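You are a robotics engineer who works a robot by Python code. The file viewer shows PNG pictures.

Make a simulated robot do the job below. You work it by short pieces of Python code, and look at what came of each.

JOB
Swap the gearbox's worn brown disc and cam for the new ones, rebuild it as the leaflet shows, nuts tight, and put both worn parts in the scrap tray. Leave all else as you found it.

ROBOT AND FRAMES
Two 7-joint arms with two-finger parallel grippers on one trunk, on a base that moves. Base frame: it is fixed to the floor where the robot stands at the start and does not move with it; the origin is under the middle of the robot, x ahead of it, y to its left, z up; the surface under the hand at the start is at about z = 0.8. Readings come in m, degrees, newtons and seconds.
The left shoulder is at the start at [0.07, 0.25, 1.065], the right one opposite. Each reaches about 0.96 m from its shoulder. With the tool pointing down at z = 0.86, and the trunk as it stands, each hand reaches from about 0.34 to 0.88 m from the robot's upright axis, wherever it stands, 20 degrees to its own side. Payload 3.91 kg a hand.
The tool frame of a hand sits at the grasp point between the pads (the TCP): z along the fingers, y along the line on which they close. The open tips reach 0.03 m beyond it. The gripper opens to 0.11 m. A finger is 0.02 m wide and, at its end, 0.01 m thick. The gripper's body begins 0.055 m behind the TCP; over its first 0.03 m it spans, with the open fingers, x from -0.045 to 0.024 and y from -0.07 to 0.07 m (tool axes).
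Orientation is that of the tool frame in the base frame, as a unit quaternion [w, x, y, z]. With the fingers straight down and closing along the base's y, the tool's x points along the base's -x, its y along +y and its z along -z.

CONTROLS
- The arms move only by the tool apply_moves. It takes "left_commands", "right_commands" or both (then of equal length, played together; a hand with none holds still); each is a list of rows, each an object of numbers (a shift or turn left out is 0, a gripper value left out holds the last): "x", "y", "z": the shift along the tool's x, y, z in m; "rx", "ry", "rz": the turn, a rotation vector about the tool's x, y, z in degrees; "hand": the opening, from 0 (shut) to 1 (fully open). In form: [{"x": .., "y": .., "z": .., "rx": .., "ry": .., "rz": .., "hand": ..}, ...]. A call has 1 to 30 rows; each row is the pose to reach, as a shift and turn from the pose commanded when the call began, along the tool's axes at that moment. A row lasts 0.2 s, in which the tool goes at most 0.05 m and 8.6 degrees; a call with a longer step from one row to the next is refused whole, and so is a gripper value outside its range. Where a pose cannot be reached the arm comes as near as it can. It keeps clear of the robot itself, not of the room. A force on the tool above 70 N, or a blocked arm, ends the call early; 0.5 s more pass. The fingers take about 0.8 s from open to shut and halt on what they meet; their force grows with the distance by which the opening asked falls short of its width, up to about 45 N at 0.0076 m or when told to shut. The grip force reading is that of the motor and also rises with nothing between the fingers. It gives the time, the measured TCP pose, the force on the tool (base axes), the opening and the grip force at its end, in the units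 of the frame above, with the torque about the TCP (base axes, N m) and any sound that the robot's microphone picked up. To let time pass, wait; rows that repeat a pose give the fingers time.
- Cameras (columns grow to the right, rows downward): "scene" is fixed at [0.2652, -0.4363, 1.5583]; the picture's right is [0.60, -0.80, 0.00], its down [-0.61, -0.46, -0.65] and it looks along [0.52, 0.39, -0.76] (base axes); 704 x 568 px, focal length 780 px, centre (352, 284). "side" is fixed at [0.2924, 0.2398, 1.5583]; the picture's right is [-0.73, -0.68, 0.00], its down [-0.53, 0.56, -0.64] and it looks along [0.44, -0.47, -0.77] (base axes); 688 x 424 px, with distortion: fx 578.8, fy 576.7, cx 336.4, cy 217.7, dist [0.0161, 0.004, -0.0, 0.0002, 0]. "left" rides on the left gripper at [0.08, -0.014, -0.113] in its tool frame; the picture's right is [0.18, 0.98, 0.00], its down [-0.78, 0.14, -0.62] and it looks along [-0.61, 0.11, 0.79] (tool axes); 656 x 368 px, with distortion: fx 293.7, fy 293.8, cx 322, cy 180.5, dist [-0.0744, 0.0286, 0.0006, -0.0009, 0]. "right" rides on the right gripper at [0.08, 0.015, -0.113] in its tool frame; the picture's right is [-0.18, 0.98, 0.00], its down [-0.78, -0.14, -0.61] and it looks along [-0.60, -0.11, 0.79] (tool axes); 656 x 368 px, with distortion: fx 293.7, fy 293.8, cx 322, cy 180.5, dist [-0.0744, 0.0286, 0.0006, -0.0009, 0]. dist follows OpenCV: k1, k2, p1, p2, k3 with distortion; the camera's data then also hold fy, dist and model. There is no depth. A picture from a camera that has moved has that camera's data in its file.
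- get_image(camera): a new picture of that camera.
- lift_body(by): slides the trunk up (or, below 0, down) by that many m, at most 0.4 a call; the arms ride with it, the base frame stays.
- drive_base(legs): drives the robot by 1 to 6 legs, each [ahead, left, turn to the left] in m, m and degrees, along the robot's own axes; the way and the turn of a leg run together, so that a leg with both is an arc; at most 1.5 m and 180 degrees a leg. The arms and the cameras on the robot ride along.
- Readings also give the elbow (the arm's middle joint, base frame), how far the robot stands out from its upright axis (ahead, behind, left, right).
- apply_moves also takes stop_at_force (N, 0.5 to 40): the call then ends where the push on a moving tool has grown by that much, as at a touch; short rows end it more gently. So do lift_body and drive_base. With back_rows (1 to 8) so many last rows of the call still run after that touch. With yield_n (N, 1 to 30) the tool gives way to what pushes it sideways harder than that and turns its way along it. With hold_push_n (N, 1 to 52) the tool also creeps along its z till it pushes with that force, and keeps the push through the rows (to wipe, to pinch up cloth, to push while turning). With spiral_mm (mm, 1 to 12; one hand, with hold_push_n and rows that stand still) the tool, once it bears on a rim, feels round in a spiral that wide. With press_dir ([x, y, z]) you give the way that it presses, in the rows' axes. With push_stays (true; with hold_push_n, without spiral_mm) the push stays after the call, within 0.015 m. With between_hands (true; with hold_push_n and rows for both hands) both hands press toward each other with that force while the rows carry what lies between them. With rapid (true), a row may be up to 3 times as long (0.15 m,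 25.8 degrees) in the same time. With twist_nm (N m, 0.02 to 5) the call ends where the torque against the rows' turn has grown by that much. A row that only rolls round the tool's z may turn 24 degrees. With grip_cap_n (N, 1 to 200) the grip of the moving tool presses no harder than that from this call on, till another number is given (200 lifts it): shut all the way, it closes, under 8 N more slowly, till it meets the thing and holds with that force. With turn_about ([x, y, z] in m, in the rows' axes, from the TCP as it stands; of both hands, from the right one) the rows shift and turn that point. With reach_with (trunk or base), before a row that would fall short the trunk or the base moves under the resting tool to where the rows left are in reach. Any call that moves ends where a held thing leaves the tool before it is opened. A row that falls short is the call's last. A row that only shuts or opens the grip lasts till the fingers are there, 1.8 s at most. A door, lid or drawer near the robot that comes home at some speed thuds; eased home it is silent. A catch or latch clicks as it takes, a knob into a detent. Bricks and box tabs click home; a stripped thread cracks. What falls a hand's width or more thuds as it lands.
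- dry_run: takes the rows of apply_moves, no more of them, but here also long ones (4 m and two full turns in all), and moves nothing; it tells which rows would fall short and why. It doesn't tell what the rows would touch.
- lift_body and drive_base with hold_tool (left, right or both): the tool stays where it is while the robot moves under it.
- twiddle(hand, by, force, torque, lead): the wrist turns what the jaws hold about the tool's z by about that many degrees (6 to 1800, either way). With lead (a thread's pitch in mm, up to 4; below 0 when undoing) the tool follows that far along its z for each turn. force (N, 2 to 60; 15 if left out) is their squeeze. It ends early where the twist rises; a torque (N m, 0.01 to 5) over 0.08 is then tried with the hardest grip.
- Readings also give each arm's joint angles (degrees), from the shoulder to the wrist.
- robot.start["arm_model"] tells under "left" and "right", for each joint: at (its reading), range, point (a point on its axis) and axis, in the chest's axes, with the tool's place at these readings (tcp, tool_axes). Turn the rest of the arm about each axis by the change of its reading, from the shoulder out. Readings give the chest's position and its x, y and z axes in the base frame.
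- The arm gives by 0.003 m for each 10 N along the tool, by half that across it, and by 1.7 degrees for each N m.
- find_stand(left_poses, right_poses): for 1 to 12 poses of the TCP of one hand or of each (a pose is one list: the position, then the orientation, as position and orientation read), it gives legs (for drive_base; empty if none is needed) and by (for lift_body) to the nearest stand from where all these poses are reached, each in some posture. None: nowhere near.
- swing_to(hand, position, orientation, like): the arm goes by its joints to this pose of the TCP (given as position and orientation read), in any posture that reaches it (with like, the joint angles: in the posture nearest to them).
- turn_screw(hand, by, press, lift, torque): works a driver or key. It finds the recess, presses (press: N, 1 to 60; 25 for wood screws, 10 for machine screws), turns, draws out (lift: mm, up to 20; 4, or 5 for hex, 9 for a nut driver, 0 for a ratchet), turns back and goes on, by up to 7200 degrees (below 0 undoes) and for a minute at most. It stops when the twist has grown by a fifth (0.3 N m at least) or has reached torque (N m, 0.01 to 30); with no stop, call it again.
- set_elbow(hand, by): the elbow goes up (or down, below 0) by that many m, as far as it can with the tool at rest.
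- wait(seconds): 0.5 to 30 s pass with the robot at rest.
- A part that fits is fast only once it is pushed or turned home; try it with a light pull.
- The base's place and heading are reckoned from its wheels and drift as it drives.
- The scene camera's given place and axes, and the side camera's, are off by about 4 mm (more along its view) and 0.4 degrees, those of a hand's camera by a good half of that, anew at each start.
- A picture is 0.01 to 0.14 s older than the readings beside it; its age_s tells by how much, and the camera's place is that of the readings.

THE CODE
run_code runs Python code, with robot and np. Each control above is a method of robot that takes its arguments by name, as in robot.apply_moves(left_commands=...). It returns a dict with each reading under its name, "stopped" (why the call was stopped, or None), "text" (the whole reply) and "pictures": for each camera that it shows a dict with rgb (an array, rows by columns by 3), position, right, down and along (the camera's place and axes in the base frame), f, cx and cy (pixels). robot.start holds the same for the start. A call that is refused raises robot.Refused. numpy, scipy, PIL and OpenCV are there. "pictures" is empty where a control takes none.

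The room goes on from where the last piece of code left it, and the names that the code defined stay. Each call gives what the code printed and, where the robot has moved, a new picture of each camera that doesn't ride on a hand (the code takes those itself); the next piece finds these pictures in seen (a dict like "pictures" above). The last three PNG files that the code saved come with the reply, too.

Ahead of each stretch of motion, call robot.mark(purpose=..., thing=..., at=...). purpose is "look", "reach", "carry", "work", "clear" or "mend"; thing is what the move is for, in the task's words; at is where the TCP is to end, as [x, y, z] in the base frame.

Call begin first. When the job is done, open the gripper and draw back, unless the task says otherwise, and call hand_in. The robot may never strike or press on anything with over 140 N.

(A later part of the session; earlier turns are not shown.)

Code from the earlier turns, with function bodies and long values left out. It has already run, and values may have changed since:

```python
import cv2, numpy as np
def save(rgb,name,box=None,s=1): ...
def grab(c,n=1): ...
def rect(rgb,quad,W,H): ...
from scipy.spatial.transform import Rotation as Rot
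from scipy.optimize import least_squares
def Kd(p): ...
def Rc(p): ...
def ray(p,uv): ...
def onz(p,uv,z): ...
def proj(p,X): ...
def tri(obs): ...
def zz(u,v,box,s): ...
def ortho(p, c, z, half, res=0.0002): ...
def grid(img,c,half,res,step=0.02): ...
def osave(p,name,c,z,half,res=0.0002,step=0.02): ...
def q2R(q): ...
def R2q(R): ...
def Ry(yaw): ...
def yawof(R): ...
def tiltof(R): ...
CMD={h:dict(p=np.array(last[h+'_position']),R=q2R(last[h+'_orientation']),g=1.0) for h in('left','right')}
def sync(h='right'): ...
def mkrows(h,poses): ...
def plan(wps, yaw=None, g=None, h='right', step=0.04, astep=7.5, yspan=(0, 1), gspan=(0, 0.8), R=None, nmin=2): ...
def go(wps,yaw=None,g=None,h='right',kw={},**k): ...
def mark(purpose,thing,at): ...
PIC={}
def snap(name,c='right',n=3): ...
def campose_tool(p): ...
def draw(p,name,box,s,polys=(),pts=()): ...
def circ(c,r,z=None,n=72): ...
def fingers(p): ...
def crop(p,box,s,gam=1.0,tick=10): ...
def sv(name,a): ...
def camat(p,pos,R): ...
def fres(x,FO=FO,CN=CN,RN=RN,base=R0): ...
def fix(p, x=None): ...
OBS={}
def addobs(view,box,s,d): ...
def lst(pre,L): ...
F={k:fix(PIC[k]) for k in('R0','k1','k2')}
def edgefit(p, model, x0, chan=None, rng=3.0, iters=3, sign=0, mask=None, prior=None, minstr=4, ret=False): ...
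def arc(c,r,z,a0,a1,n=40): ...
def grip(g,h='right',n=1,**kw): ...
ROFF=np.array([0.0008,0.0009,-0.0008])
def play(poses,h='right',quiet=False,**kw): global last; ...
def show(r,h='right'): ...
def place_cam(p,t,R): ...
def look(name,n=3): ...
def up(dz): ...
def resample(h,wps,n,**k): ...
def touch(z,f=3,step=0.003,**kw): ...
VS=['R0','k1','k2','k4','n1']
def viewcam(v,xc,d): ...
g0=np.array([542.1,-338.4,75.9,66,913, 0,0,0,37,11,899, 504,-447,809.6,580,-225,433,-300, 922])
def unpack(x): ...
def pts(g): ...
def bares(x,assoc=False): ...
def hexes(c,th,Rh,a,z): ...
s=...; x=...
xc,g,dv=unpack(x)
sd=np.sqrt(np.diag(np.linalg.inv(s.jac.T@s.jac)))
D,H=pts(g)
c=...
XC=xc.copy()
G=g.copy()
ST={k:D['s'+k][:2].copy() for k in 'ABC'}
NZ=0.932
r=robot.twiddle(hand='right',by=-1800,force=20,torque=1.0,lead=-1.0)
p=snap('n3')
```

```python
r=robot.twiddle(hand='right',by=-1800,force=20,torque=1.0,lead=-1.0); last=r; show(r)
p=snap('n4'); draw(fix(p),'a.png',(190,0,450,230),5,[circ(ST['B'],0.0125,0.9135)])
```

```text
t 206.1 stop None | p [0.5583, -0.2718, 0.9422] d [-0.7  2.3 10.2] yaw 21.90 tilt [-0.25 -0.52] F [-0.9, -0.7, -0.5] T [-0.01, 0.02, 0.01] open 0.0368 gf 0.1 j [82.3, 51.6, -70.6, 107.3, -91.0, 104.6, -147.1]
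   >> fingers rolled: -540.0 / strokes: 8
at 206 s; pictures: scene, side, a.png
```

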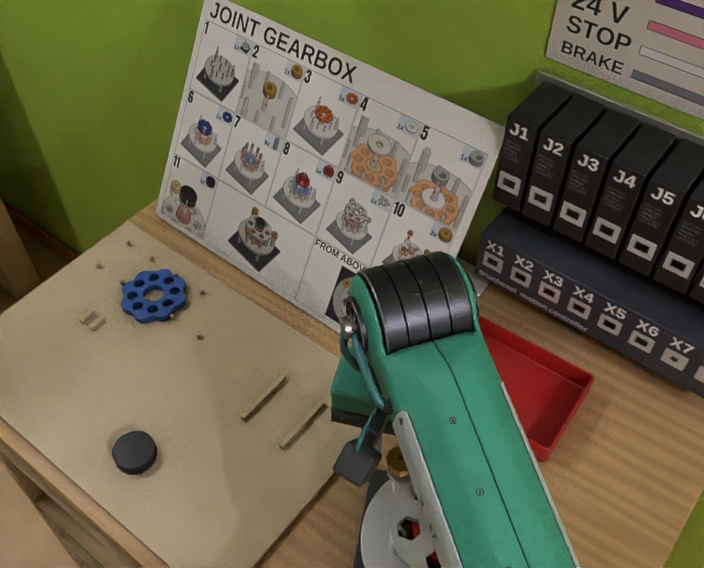

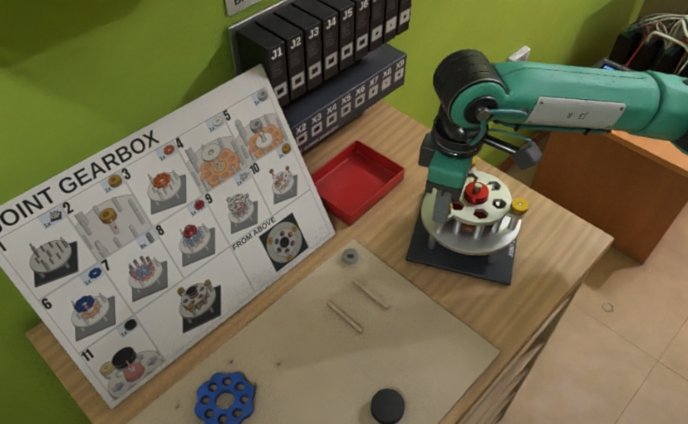

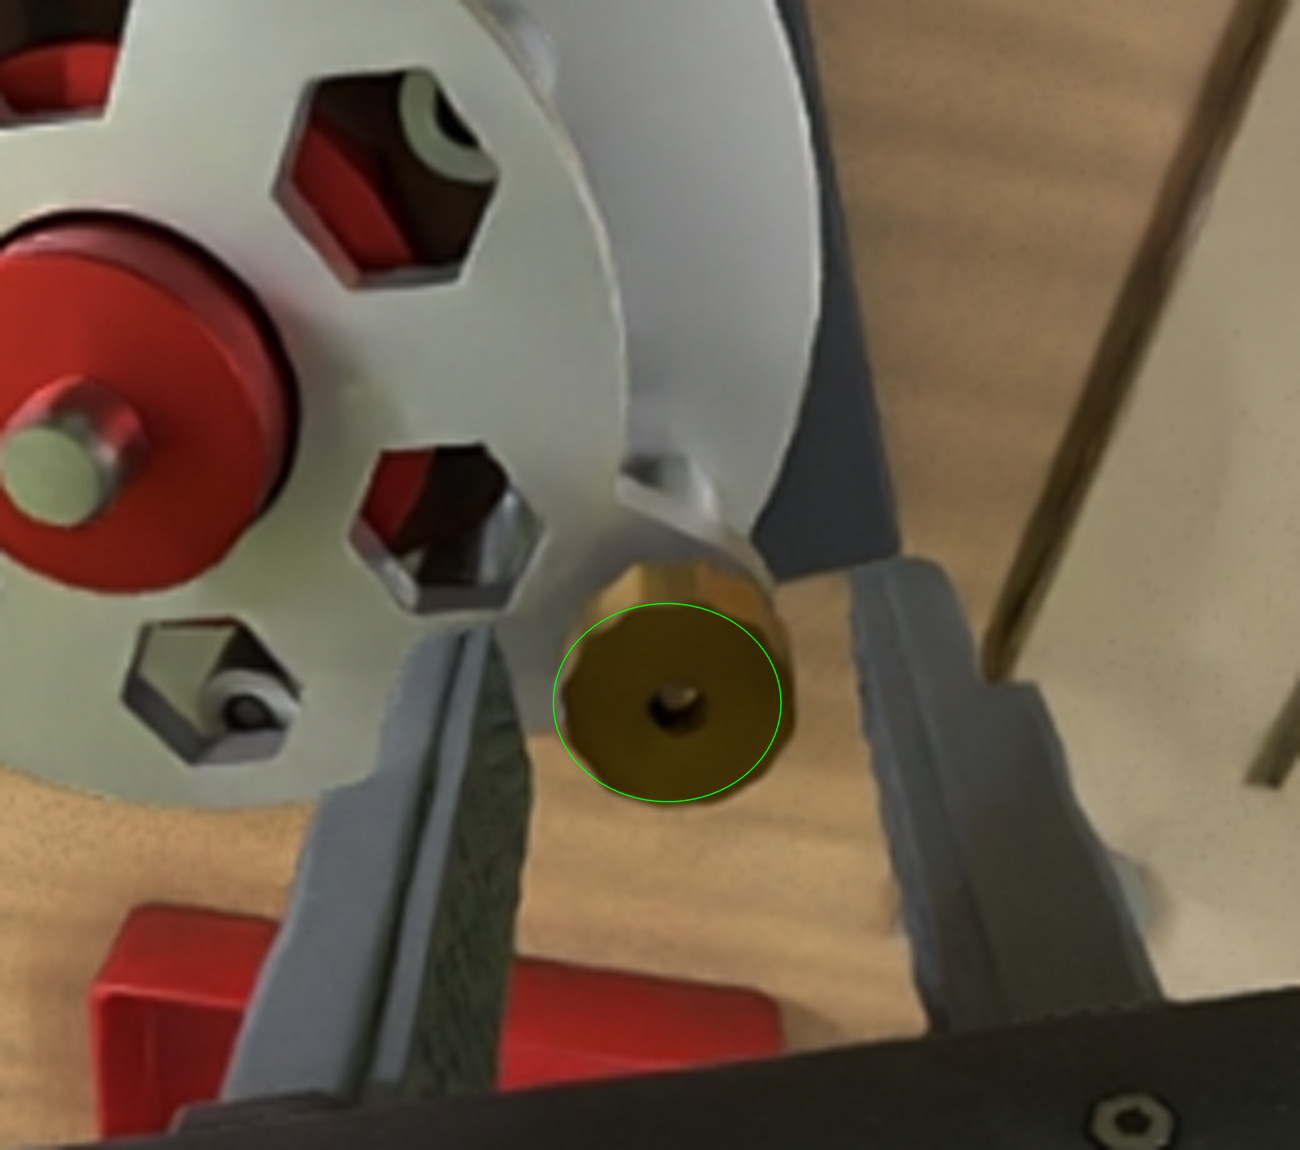

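```python
def seg(a,b,n=8,m=0.15):
    t=np.linspace(m,1-m,n)[:,None]; return np.array(a)*(1-t)+np.array(b)*t
def hexedges(c,th,z):
    Hh=hexes(c,th,G[8]*1e-3,G[9]*1e-3,z).reshape(6,6,3)
    return [seg(h[j],h[(j+1)%6]) for h in Hh for j in range(6)]
def fmask(p,margin=2):
    # pixels not hidden by the fingers or the gripper's body
    c=place_cam(p,np.zeros(3),np.eye(3)); m=np.ones(p['rgb'].shape[:2],np.uint8); o=p['open']/2
    for s_ in(-1,1):
        for (t,z0,z1) in((0.0105,0.03,-0.06),(0.018,0.008,-0.06)):
            B=np.array([[a,s_*(o+b_),z] for a in(-.0105,.0105) for b_ in(0,t) for z in(z0,z1)])
            cv2.fillConvexPoly(m,cv2.convexHull(np.int32(np.round(proj(c,B)))),0)
    cv2.fillConvexPoly(m,np.int32([[0,250],[140,235],[520,186],[656,172],[656,368],[0,368]]),0)
    m=cv2.erode(m,np.ones((2*margin+1,)*2,np.uint8))
    return lambda uv: m[np.clip(uv[:,1].round().astype(int),0,367),np.clip(uv[:,0].round().astype(int),0,655)].astype(float)
def register(p,edges,t0,Rt0,rng=4,sig=(1.5,1.5,1.5,.25,.25,.25),mask=None):
    c0=place_cam(p,t0,Rt0)
    def T(d,X):  # move the model by the inverse of the tool's deviation
        Rd=Rot.from_rotvec(d[3:],degrees=True).as_matrix(); return (X-t0-d[:3]*1e-3)@Rd+t0
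    fm=fmask(p); mk=fm if mask is None else (lambda uv: fm(uv)*mask(uv))
    d,i=edgefit(c0,lambda d:[T(d,X) for X in edges],np.zeros(6),rng=rng,iters=4,mask=mk,prior=lambda d:0.6*d/np.array(sig),minstr=8)
    print('register: dev',np.round(d,2),i)
    return place_cam(p,t0+d[:3]*1e-3,Rot.from_rotvec(d[3:],degrees=True).as_matrix()@Rt0)
COVC=(G[:2]+G[5:7])*1e-3; COVT=G[2]+G[7]; COVZ=G[10]*1e-3
HE=hexedges(COVC,COVT,COVZ)
for k in('n2','n3','n4'):
    p=PIC[k]; f0=fix(p); F[k]=f=register(p,HE,(p['tp']-ROFF+f0['tp'])/2,Ry(yawof(f0['tR'])))
    print(k,f['tp'],yawof(f['tR']),tiltof(f['tR']))
for k,uv in(('n2',(683,718)),('n3',(688,715)),('n4',(678,706))):
    uv=zz(*uv,(190,0),5); zs=np.arange(0.91,0.93,0.0001); e=[np.linalg.norm(proj(F[k],[*ST['B'],z])[0]-uv) for z in zs]; print(k,'nut top',zs[np.argmin(e)],min(e))
draw(F['n4'],'a.png',(190,0,450,230),5,HE+[circ(ST['B'],0.002,0.9135)])
```

```text
register: dev [ 0.73 -1.11  0.96 -0.08 -0.16 -0.12] (68, 288, 0.1)
n2 [ 0.5587 -0.274   0.9372] -80.31213082063672 [ 0.1615 -0.0799]
register: dev [-0.27 -0.42  1.96  0.2  -0.06  0.03] (245, 288, 0.21)
n3 [ 0.5576 -0.2751  0.9413] 21.333964270354407 [0.0607 0.1975]
register: dev [ 0.25 -0.96  0.8  -0.53  0.11  0.01] (252, 288, 0.2)
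n4 [ 0.5571 -0.2736  0.943 ] 21.743726181271285 [-0.1071 -0.526 ]
n2 nut top 0.9159999999999994 0.6381543041919441
n3 nut top 0.9170999999999992 0.16956084958696235
n4 nut top 0.9161999999999993 0.18464656442083985
at 206 s; pictures: a.png
```

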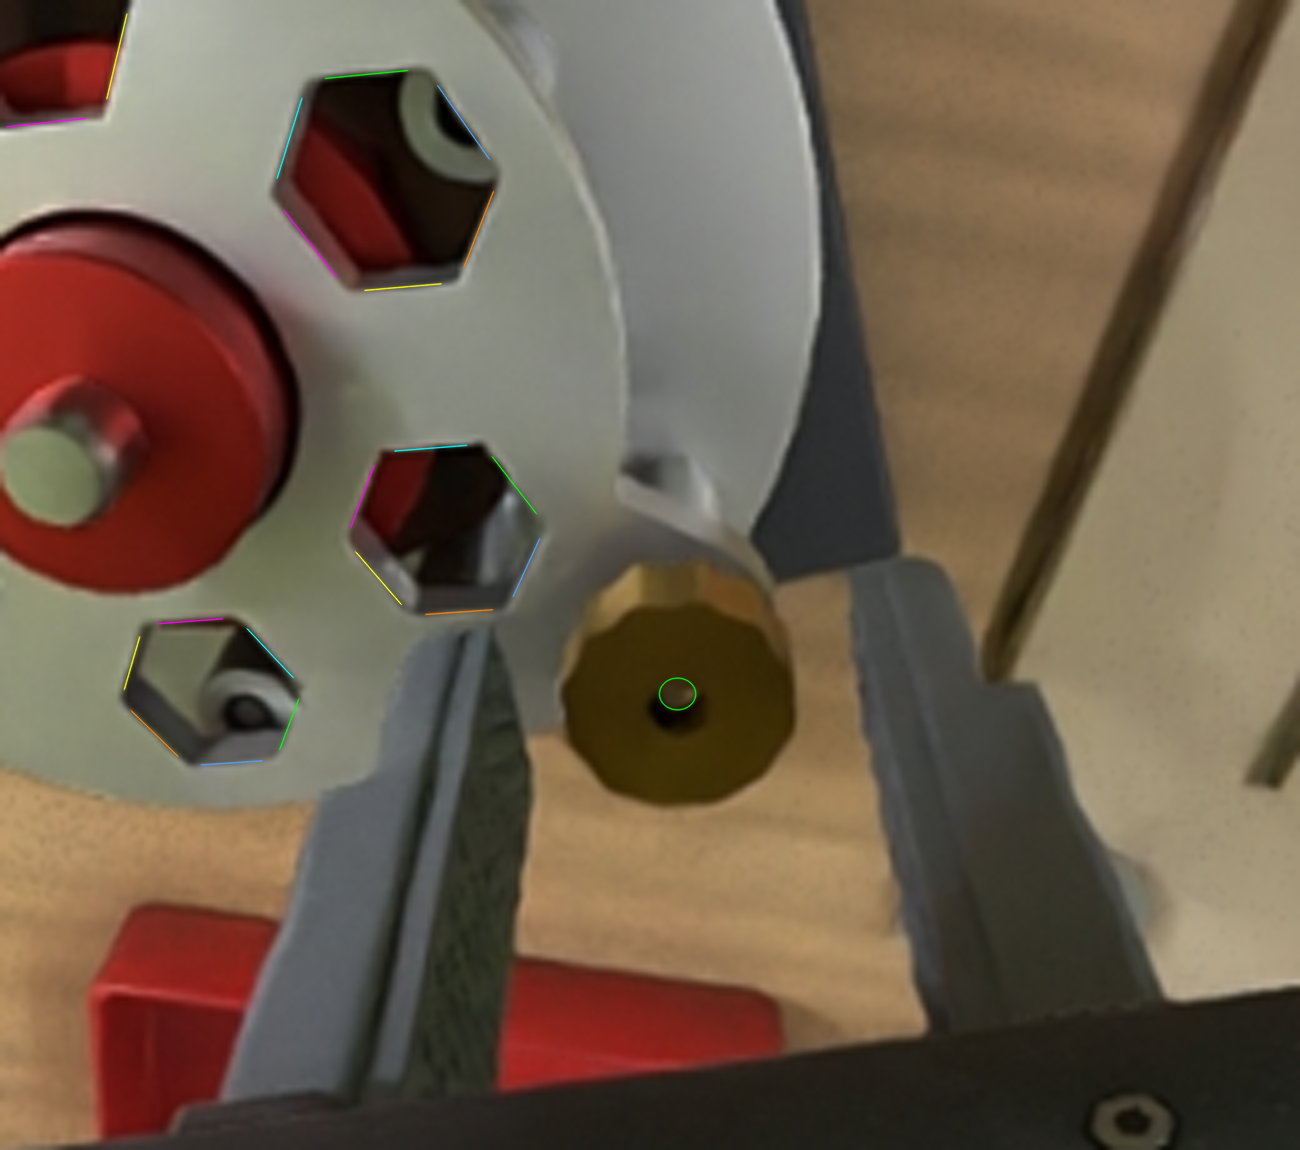

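```python
def avgR(*Rs): return Rot.from_matrix(np.array(Rs)).mean().as_matrix()
CMD['right']['p']=F['n4']['tp'].copy(); CMD['right']['R']=avgR(F['n4']['tR'],PIC['n4']['tR']); CMD['right']['g']=0.335
mark('reach','nut',[*ST['B'],0.936])
go([[*ST['B'],0.936]],yaw=21.8,g=0.30,step=0.01)
grip(0.0,grip_cap_n=20)
mark('carry','nut',[0.50,-0.165,0.837])
r=go([up(0.018)],step=0.006,kw=dict(stop_at_force=8))
f=look('n5'); draw(f,'a.png',(190,0,450,230),5,HE)
```

```text
t 207.1 stop None | p [0.5594, -0.2725, 0.9344] d [ 0.4  1.6 -1.6] yaw 21.79 tilt [ 0.29 -0.29] F [-0.3, 0.2, 0.3] T [-0.03, -0.01, 0.01] open 0.0326 gf 0.1 j [81.6, 51.9, -70.8, 107.3, -91.9, 103.5, -147.6]
   >> right joints allow a turn about the tool's z of: [320.0, -20.0]
t 208.1 stop None | p [0.5593, -0.2723, 0.9341] d [ 0.3  1.8 -1.9] yaw 21.90 tilt [-0.11 -0.02] F [-0.9, 0.8, -0.4] T [0.0, 0.01, -0.01] open 0.0234 gf 17.5 j [81.5, 51.8, -70.7, 107.0, -91.5, 103.5, -147.7]
   >> right joints allow a turn about the tool's z of: [320.0, -20.0]
t 209.5 stop None | p [0.561, -0.2736, 0.9514] d [ 2.   0.5 -2.6] yaw 21.79 tilt [-0.09 -0.13] F [0.0, 0.1, 0.2] T [0.03, -0.01, 0.02] open 0.0235 gf 17.2 j [86.2, 52.1, -74.0, 106.4, -88.6, 103.2, -147.6]
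   >> right joints allow a turn about the tool's z of: [320.0, -20.0]
n5 cam-derived minus cmd [ 1.8 -0.6 -1.4] yaw 21.84 [-0.22 -0.19]
at 210 s; pictures: scene, side, a.png
```

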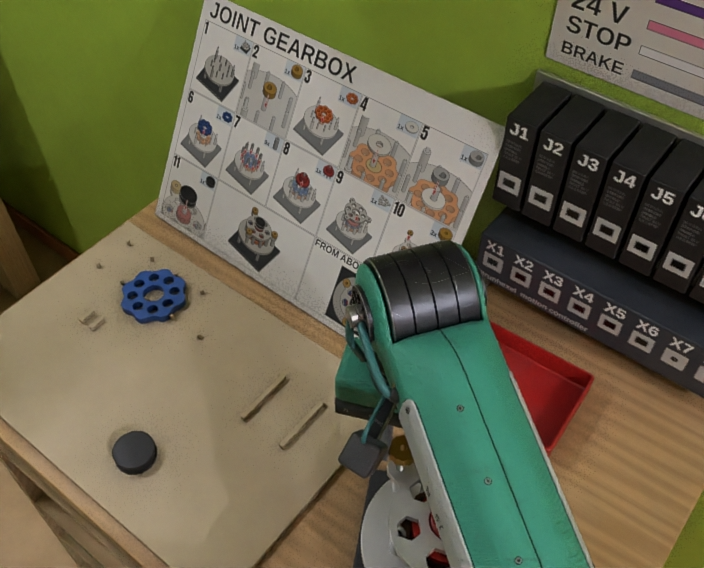

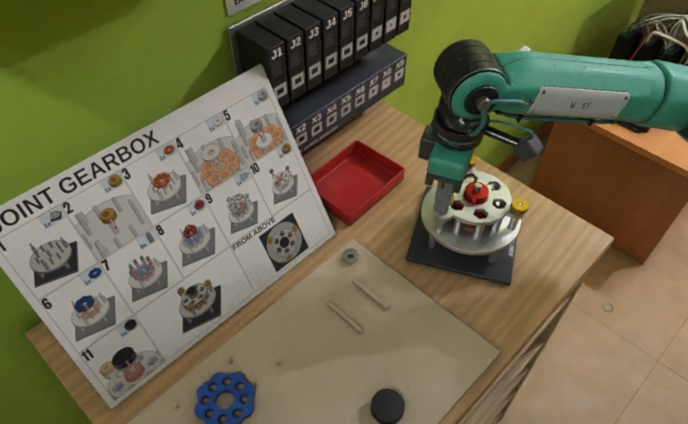

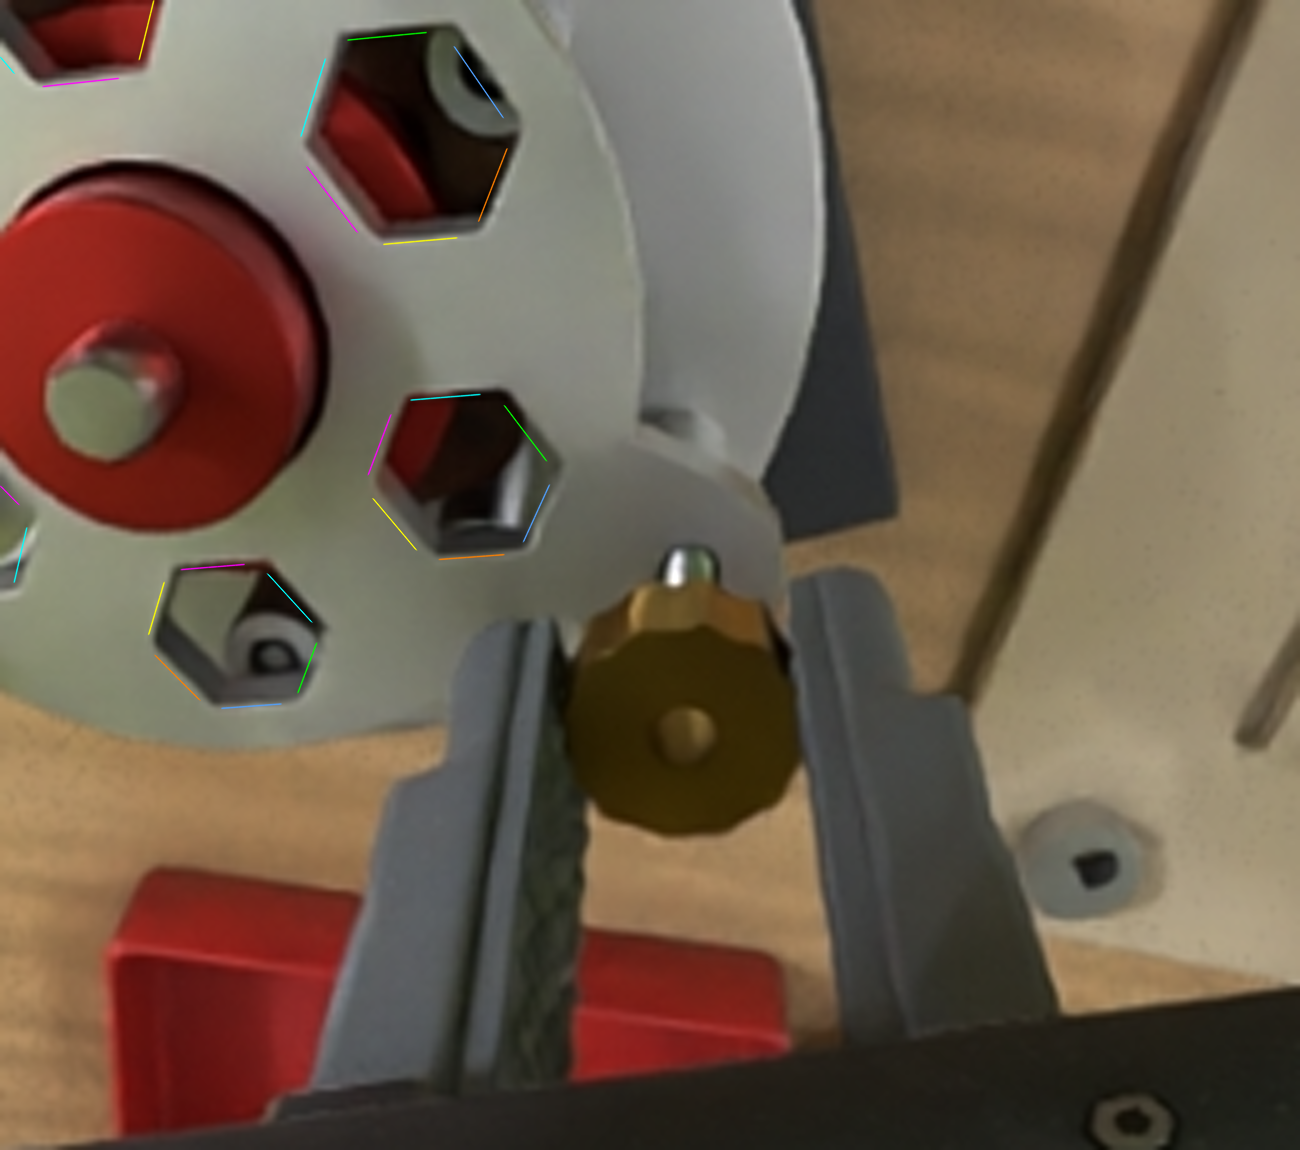

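```python
def reg(name,edges,setcmd=False,**k):
    p=PIC[name]; f0=fix(p)
    t0=(p['cp']+f0['tp']+p['tp']-ROFF)/3
    f=register(p,edges,t0,p['cR'],**k); F[name]=f
    print(name,'registered minus cmd',np.round((f['tp']-p['cp'])*1e3,2),'yaw %.2f'%yawof(f['tR']),'tilt',np.round(tiltof(f['tR']),2))
    if setcmd: CMD['right']['p']=f['tp'].copy()
    return f
f=reg('n5',HE)
NP={'B':np.array([0.495,-0.165]),'A':np.array([0.455,-0.165]),'C':np.array([0.415,-0.165])}
go([up(0.008)+[0,0.01,0],[0.52,-0.20,0.945],[*NP['B'],0.875],[*NP['B'],0.845]],yaw=0)
touch(0.83); NPZ={'B':CMD['right']['p'].copy()}; print(NPZ)
f=look('n6'); draw(f,'a.png',(140,0,520,240),3.5)
```

```text
register: dev [ 0.12 -0.7   0.73 -0.01  0.23 -0.05] (254, 288, 0.2)
n5 registered minus cmd [ 1.12 -1.05 -0.32] yaw 21.75 tilt [-0.23 -0.01]
t 211.7 stop None | p [0.4967, -0.1629, 0.8425] d [ 1.7  2.1 -2.5] yaw 0.23 tilt [ 0.23 -0.11] F [0.6, 0.4, 0.3] T [-0.03, 0.03, -0.03] open 0.0235 gf 17.7 j [76.3, 43.5, -80.3, 117.5, -99.0, 94.7, -107.4]
   >> right joints allow a turn about the tool's z of: [280.0, -60.0]
t 213.0 stop stopped in row 4 (right hand): the force on the tool changed by as much as was asked; the commanded pose now lies on the row's line, as far along as the tool got | p [0.4974, -0.1626, 0.838] d [ 2.4  2.4 -0.8] yaw 0.23 tilt [ 0.23 -0.11] F [0.4, -0.3, 0.1] T [-0.03, 0.03, 0.0] open 0.0235 gf 17.5 j [75.9, 43.4, -80.5, 117.5, -99.5, 94.4, -107.5]
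   >> right joints allow a turn about the tool's z of: [280.0, -60.0] / stopped in row 4 (right hand): the force on the tool changed by as much as was asked; the commanded pose now lies on the row's line, as far along as the tool got
{'B': array([ 0.495 , -0.165 ,  0.8388])}
n6 cam-derived minus cmd [ 1.9  0.8 -0.1] yaw 0.30 [ 0.09 -0.09]
at 213 s; pictures: scene, side, a.png
```

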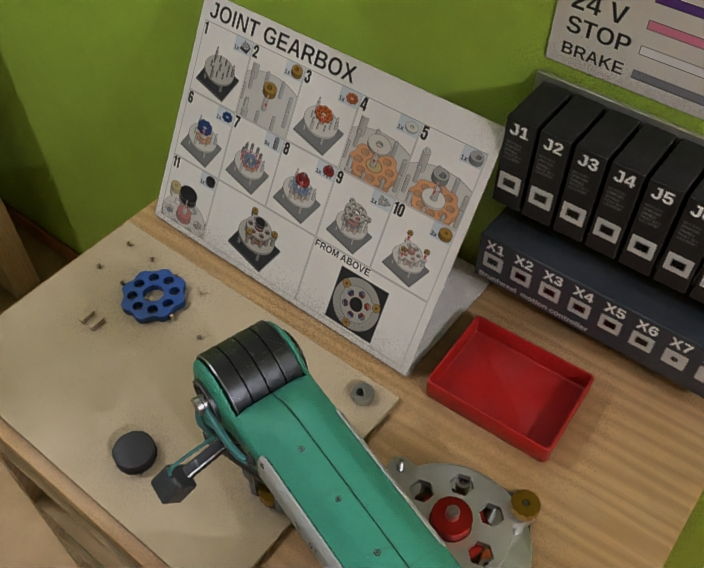

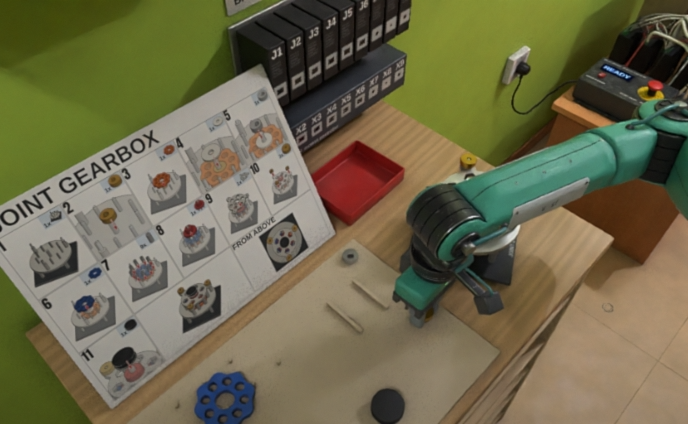

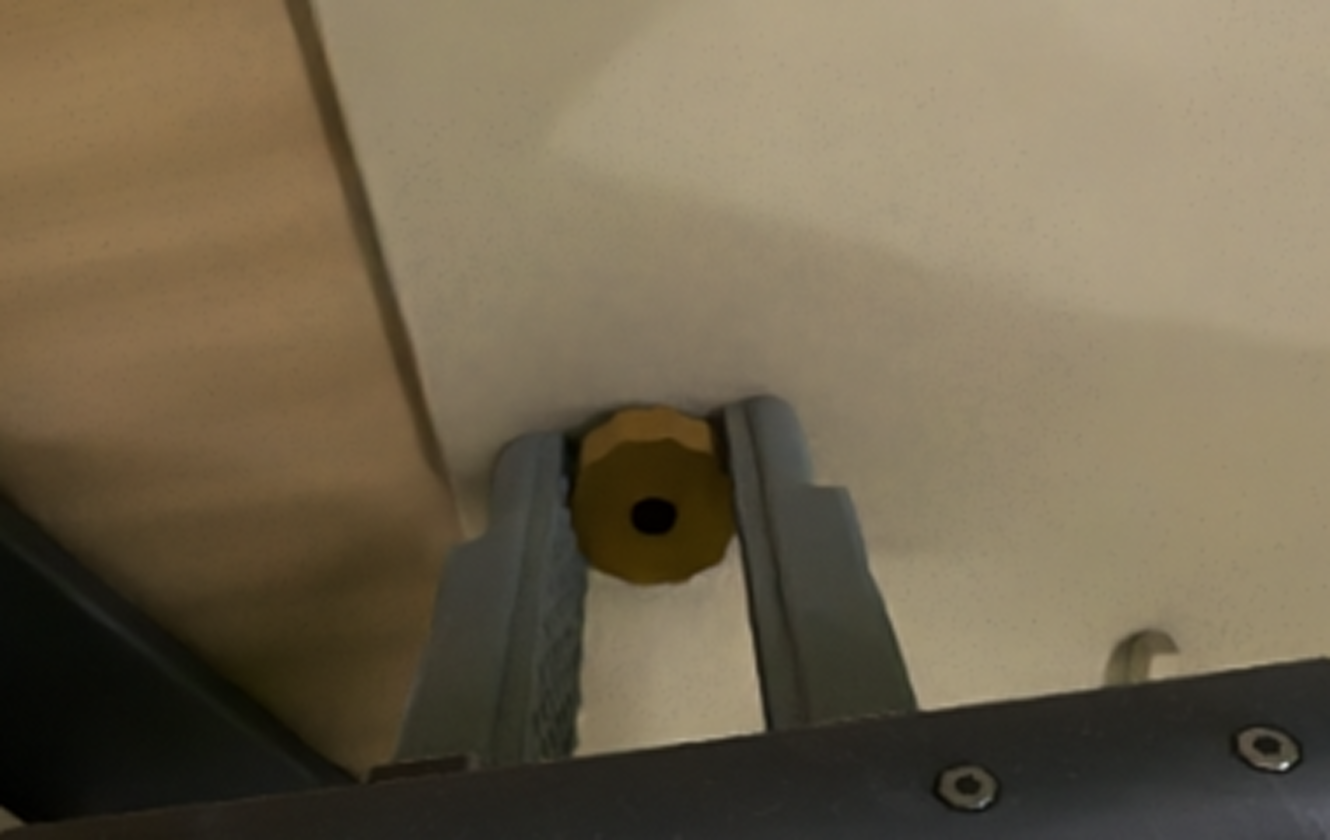

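```python
mark('clear','nut',up(0.03))
grip(0.32)
mark('reach','nut',[*ST['A'],NZ])
go([up(0.04),[0.52,-0.235,0.965],[0.575,-0.36,0.975],[*ST['A'],0.955]],yaw=-100,g=0.31,yspan=(0.1,0.95),step=0.045)
f=look('a1'); f=reg('a1',HE)
draw(f,'a.png',(140,0,520,240),4,HE+[circ(ST['A'],0.0125,0.9136)])
```

```text
t 213.5 stop None | p [0.4975, -0.1626, 0.8383] d [ 2.5  2.4 -0.5] yaw 0.23 tilt [ 0.11 -0.11] F [-0.1, 1.0, -0.6] T [0.03, 0.0, 0.02] open 0.0357 gf 0.2 j [75.9, 43.4, -80.5, 117.5, -99.4, 94.4, -107.5]
   >> right joints allow a turn about the tool's z of: [280.0, -60.0]
t 218.0 stop None | p [0.5906, -0.3829, 0.9548] d [ 0.9  1.4 -0.2] yaw -99.82 tilt [0.34 0.13] F [0.3, -0.1, -0.2] T [0.01, -0.04, 0.01] open 0.0344 gf 0.1 j [88.2, 60.1, -76.9, 97.5, -89.7, 101.1, -42.9]
   >> right joints allow a turn about the tool's z of: [210.0, -120.0]
a1 cam-derived minus cmd [-0.1 -0.3  0.4] yaw -99.82 [0.38 0.04]
register: dev [ 0.47 -0.27  0.31  0.28 -0.11 -0.08] (259, 288, 0.2)
a1 registered minus cmd [ 0.47 -0.19  0.63] yaw -100.08 tilt [0.11 0.28]
at 218 s; pictures: scene, side, a.png
```

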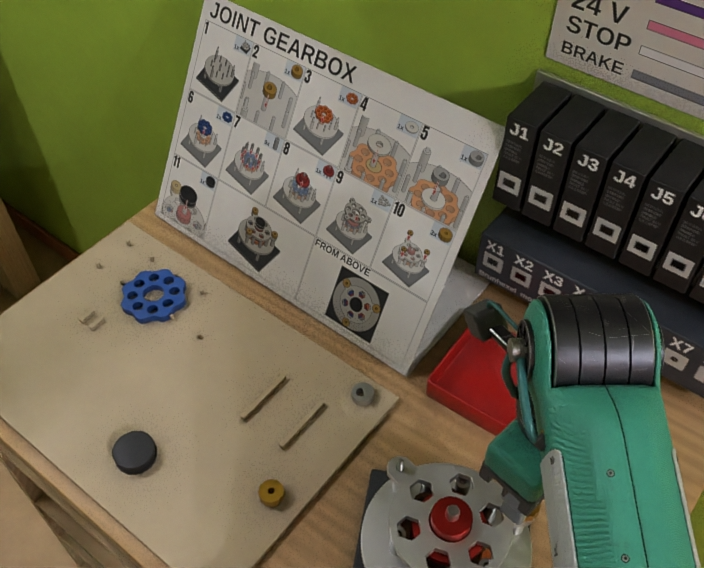

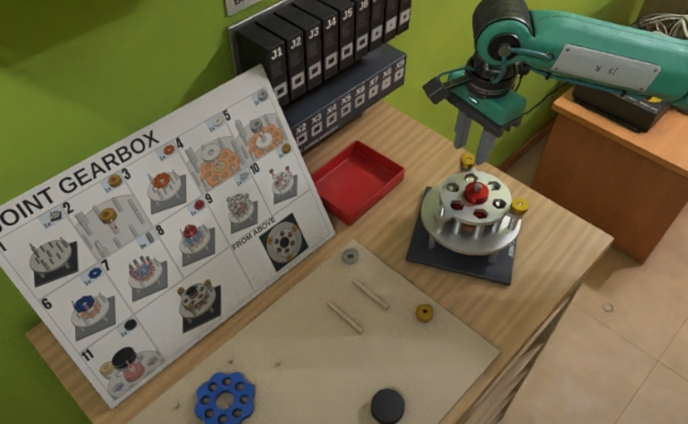

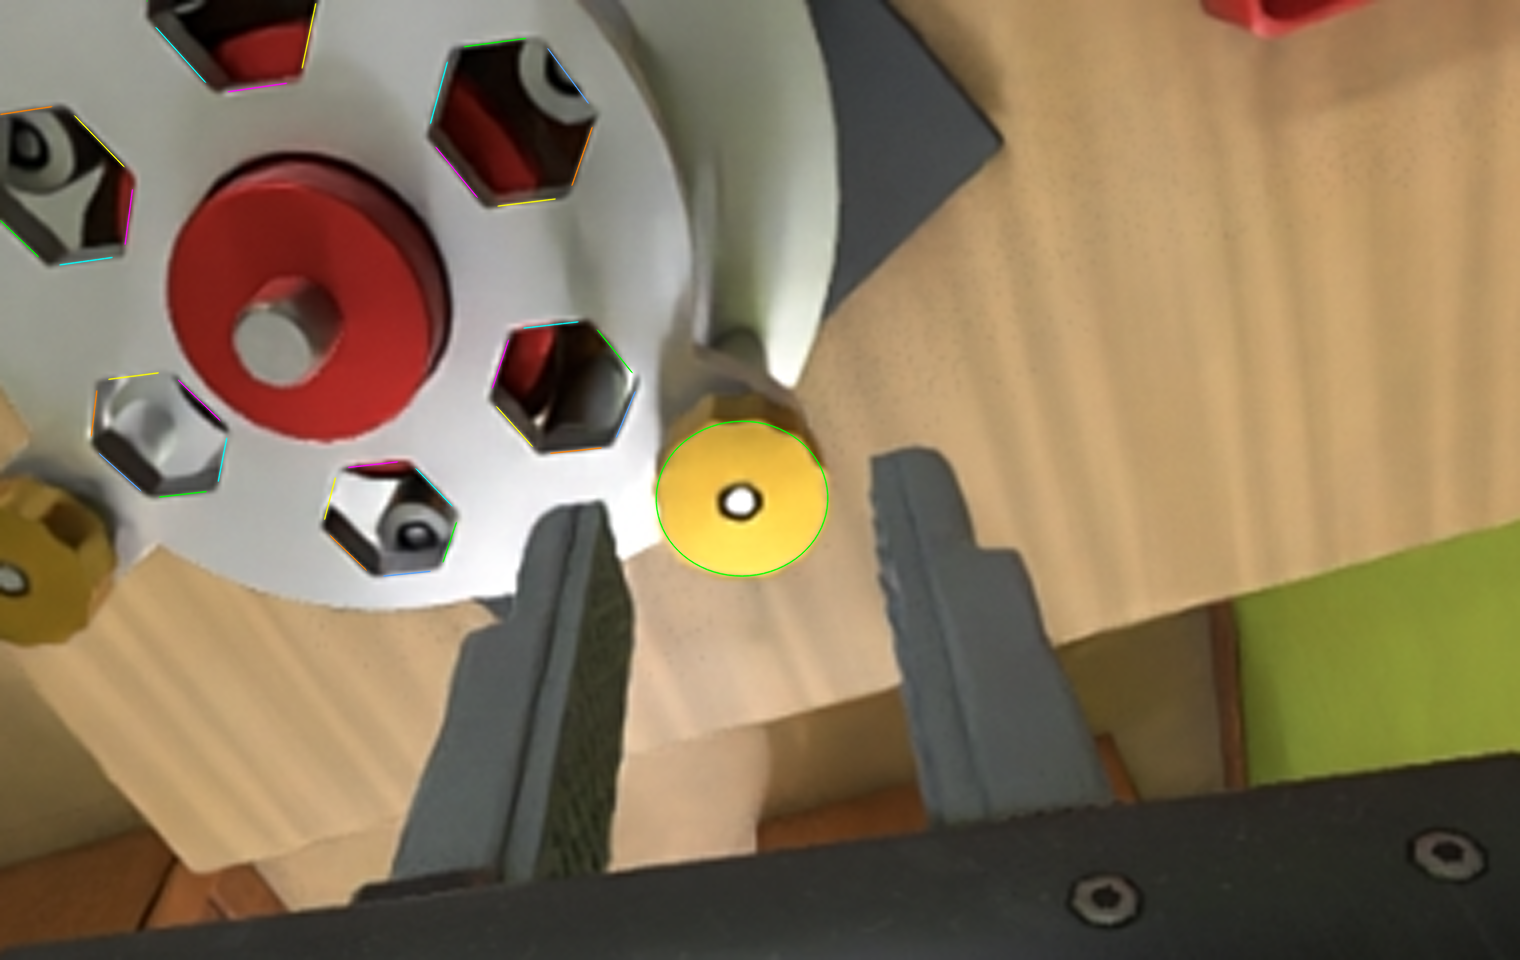

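```python
CMD['right']['p']=F['a1']['tp'].copy()
go([[*ST['A'],0.945],[*ST['A'],0.9325]],step=0.015)
grip(0.0,grip_cap_n=200)
mark('work','nut',[*ST['A'],0.936])
YAW=-100.0
def rollrows(a0,a1,z0,z1,step=22,g=None,ease=True):
    # rows from roll a0 to a1 (deg about tool z) and rise z0 to z1
    n=max(1,int(np.ceil(abs(a1-a0)/step)))
    if ease and n>=4:
        n+=1; w=np.r_[0.5,np.ones(n-2),0.5]
    else: w=np.ones(n)
    u=np.cumsum(w)/w.sum()
    return [dict(rz=float(a0+(a1-a0)*t),z=float(-(z0+(z1-z0)*t)),**({} if g is None else {'hand':g})) for t in u]
def raw(rows,quiet=False,**kw):
    global last
    r=robot.apply_moves(right_commands=rows,**kw); last=r
    c=CMD['right']; e=rows[-1]
    if not r['stopped']:
        c['p']=c['p']+c['R']@np.array([e.get('x',0),e.get('y',0),e.get('z',0)]); c['R']=c['R']@Rot.from_euler('z',e.get('rz',0),degrees=True).as_matrix()
    else:
        c['R']=Ry(yawof(q2R(r['right_orientation']))-0.15)
    gs=[q['hand'] for q in rows if 'hand' in q]
    if gs: c['g']=gs[-1]
    if not quiet: show(r)
    return r
for a in(2,3,5):
    raw([dict(rz=-a)])
```

```text
t 218.7 stop None | p [0.5907, -0.3825, 0.9302] d [ 1.   1.8 -2.3] yaw -99.82 tilt [0.34 0.13] F [-0.2, 0.8, -0.5] T [0.02, 0.01, 0.02] open 0.0344 gf 0.0 j [86.0, 60.5, -77.5, 98.3, -90.9, 98.8, -42.8]
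   >> right joints allow a turn about the tool's z of: [210.0, -120.0]
t 219.3 stop None | p [0.5909, -0.3828, 0.9304] d [ 1.2  1.5 -2.1] yaw -99.82 tilt [0.34 0.13] F [1.4, 0.4, -0.6] T [0.01, 0.01, -0.02] open 0.0243 gf 44.8 j [86.0, 60.6, -77.5, 98.2, -90.9, 98.8, -42.9]
   >> right joints allow a turn about the tool's z of: [210.0, -120.0]
t 219.9 stop None | p [0.5912, -0.3837, 0.9308] d [ 1.5  0.6 -1.7] yaw -97.95 tilt [0.17 0.15] F [0.0, 0.4, 1.3] T [0.03, 0.04, -0.06] open 0.0243 gf 44.7 j [86.0, 60.5, -77.5, 98.1, -90.8, 98.8, -44.8]
   >> right joints allow a turn about the tool's z of: [210.0, -120.0]
t 220.4 stop None | p [0.5913, -0.3836, 0.9307] d [ 1.6  0.7 -1.8] yaw -95.11 tilt [-0.15  0.17] F [-2.0, 2.2, 0.2] T [0.02, 0.01, -0.04] open 0.0238 gf 44.4 j [86.0, 60.4, -77.4, 97.9, -90.7, 99.0, -47.7]
   >> right joints allow a turn about the tool's z of: [220.0, -120.0]
t 220.9 stop None | p [0.5913, -0.3839, 0.9308] d [ 1.6  0.4 -1.7] yaw -89.51 tilt [ 0.16 -0.32] F [1.4, -1.2, 0.7] T [-0.02, 0.02, 0.04] open 0.0232 gf 45.4 j [86.0, 60.4, -77.4, 98.2, -91.1, 99.1, -53.1]
   >> right joints allow a turn about the tool's z of: [220.0, -110.0]
at 221 s; pictures: scene, side
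```

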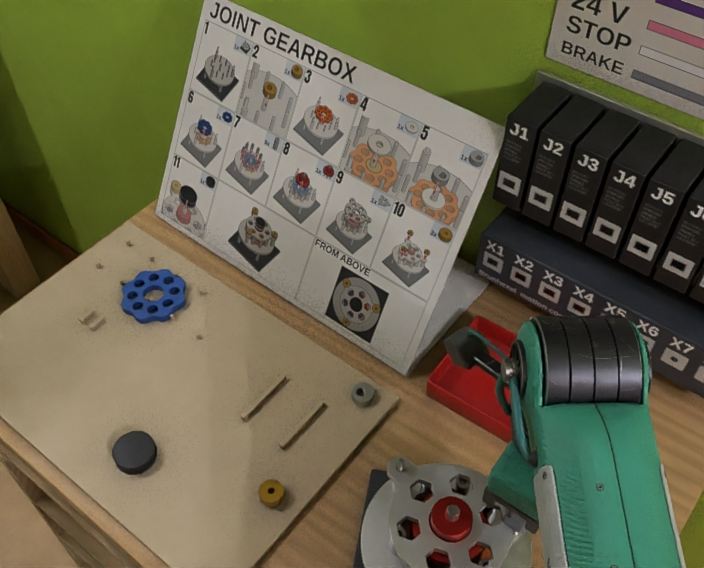

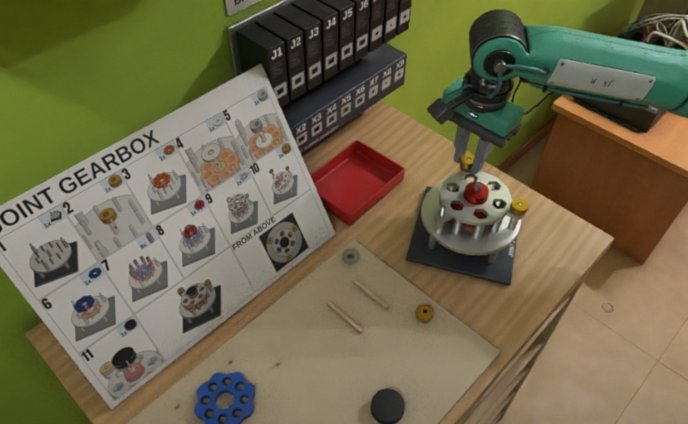

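```python
LEAD=0.0009/360
def undo_first(a):
    return raw(rollrows(0,-a,0,a*LEAD),grip_cap_n=20)
def undo_stroke(a=240,pull=0.0,was=0.0):
    # open, go back, shut, turn; 'was' takes back the last stroke's extra pull
    rows=[dict(hand=0.30)]+rollrows(0,a,0,-was)+[dict(rz=a,z=was,hand=0.0)]+rollrows(a,0,-was,-was+a*LEAD+pull)
    return raw(rows,grip_cap_n=20)
r=undo_first(105); tot=115
for i in range(3):
    r=undo_stroke(pull=0.0012 if i==2 else 0); tot+=240; print(tot)
    if r['stopped']: break
f=look('a2'); f=reg('a2',HE); draw(f,'a.png',(190,0,450,230),5,HE+[circ(ST['A'],0.002,0.9136)])
```

```text
t 223.2 stop None | p [0.5902, -0.3824, 0.931] d [ 0.5  1.9 -1.8] yaw 15.17 tilt [0.2  0.26] F [-0.5, 0.2, 4.4] T [0.04, -0.04, 0.02] open 0.0233 gf 19.0 j [85.9, 60.4, -77.5, 97.9, -90.8, 98.7, -157.9]
   >> right joints allow a turn about the tool's z of: [330.0, -10.0]
t 230.1 stop None | p [0.5918, -0.3822, 0.9331] d [ 2.1  2.1 -0.3] yaw 15.29 tilt [0.2  0.26] F [3.3, 3.0, 5.0] T [0.09, -0.07, -0.01] open 0.0235 gf 17.6 j [85.8, 60.5, -77.4, 97.9, -90.8, 98.7, -158.2]
   >> right joints allow a turn about the tool's z of: [330.0, -10.0]
355
t 237.1 stop None | p [0.5917, -0.3821, 0.9324] d [ 2.   2.2 -1.6] yaw 15.29 tilt [0.44 0.17] F [5.5, 2.2, 0.4] T [0.01, -0.06, -0.04] open 0.0235 gf 16.1 j [84.0, 60.4, -75.6, 98.2, -91.8, 99.0, -158.1]
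   >> right joints allow a turn about the tool's z of: [330.0, -10.0]
595
t 244.8 stop None | p [0.5918, -0.3825, 0.9341] d [ 2.1  1.8 -1.7] yaw 15.29 tilt [0.31 0.27] F [2.1, 2.8, -0.3] T [0.01, 0.03, -0.02] open 0.0235 gf 17.4 j [85.1, 60.4, -76.8, 98.0, -91.2, 98.7, -158.1]
   >> right joints allow a turn about the tool's z of: [330.0, -10.0]
835
a2 cam-derived minus cmd [ 2.4  1.2 -2.5] yaw 15.27 [0.14 0.19]
register: dev [-0.96 -0.65  1.39 -0.21 -0.15  0.09] (196, 288, 0.2)
a2 registered minus cmd [0.27 0.05 0.25] yaw 15.09 tilt [ 0.15 -0.21]
at 245 s; pictures: scene, side, a.png
```

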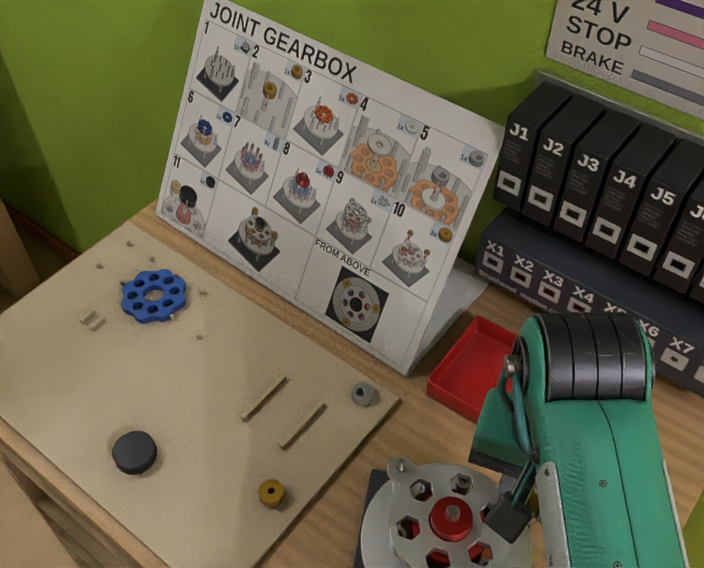

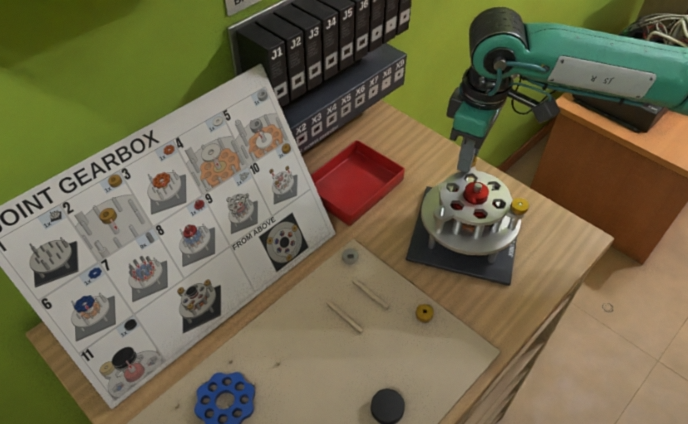

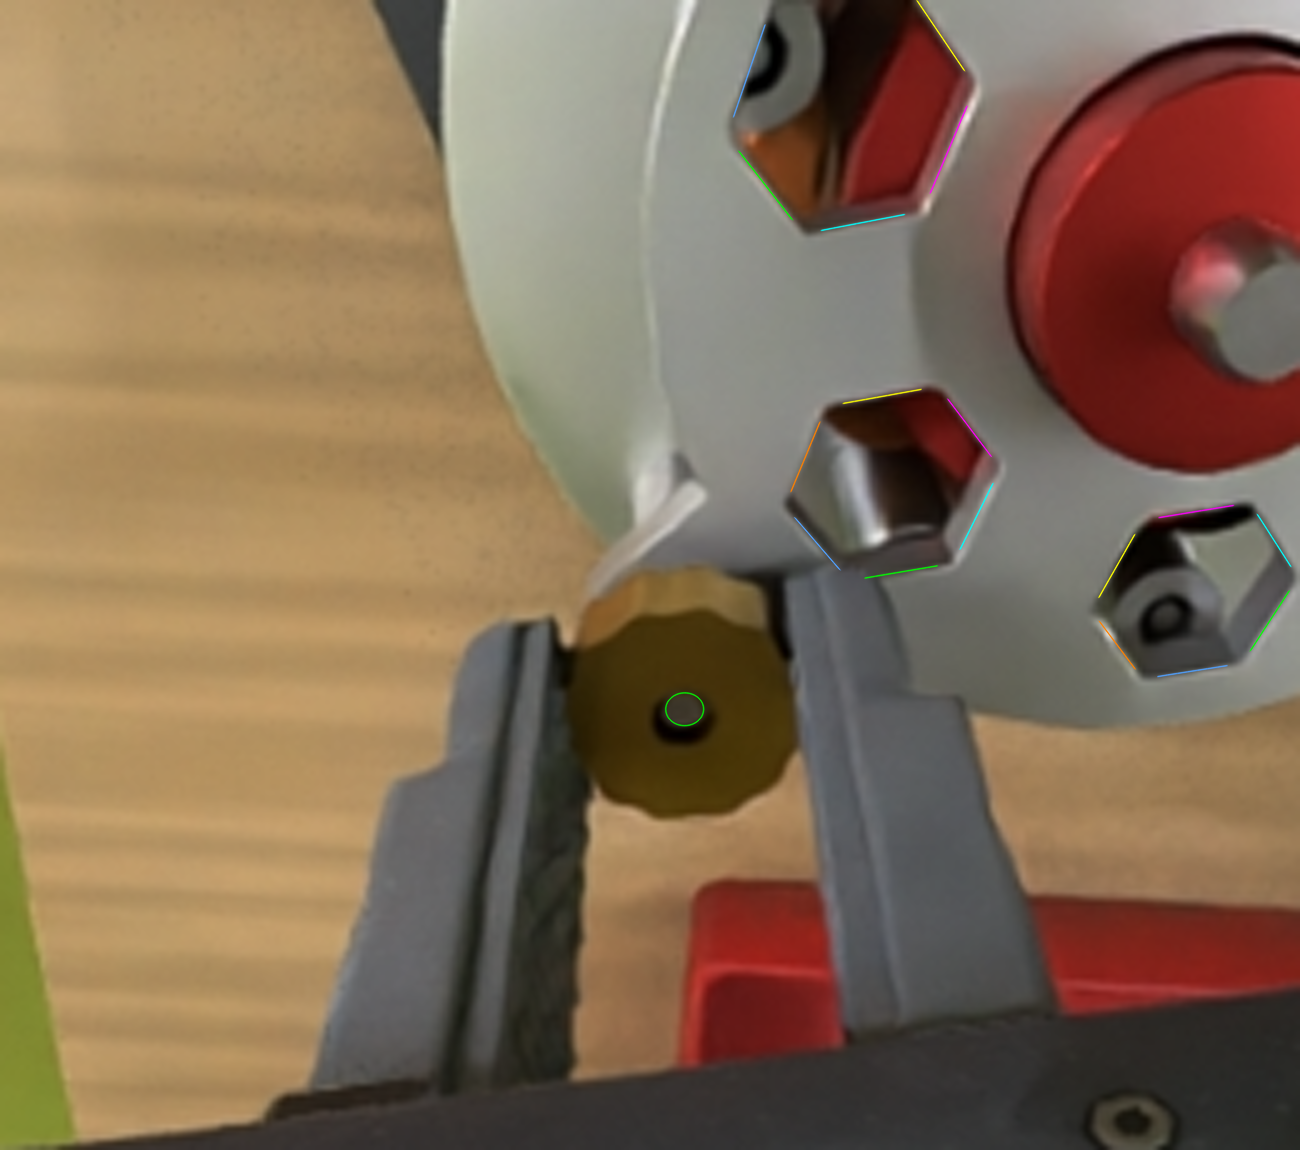

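```python
mark('carry','nut',[*NP['A'],0.838])
r=go([up(0.018)+[0.0003,0.0003,0]],step=0.006,kw=dict(stop_at_force=8))
if not r['stopped']:
    go([up(0.014)+[-0.008,0.012,0],[0.52,-0.275,0.972],[0.465,-0.18,0.92],[*NP['A'],0.87],[*NP['A'],0.845]],yaw=0,step=0.045)
    touch(0.83); NPZ['A']=CMD['right']['p'].copy(); print(NPZ)
f=look('a3'); draw(f,'a.png',(140,0,520,240),3.5)
```

```text
t 245.9 stop stopped in row 3 (right hand): the force on the tool changed by as much as was asked; the commanded pose now lies on the row's line, as far along as the tool got | p [0.5917, -0.3825, 0.9346] d [ 2.   1.8 -1.2] yaw 15.29 tilt [0.33 0.16] F [1.7, -1.3, 0.5] T [0.05, -0.03, -0.01] open 0.0235 gf 17.7 j [85.0, 60.4, -76.6, 98.0, -91.3, 98.7, -157.9]
   >> right joints allow a turn about the tool's z of: [330.0, -10.0] / stopped in row 3 (right hand): the force on the tool changed by as much as was asked; the commanded pose now lies on the row's line, as far along as the tool got
a3 cam-derived minus cmd [ 2.4  1.3 -2. ] yaw 15.14 [0.2  0.22]
at 246 s; pictures: scene, side, a.png
```

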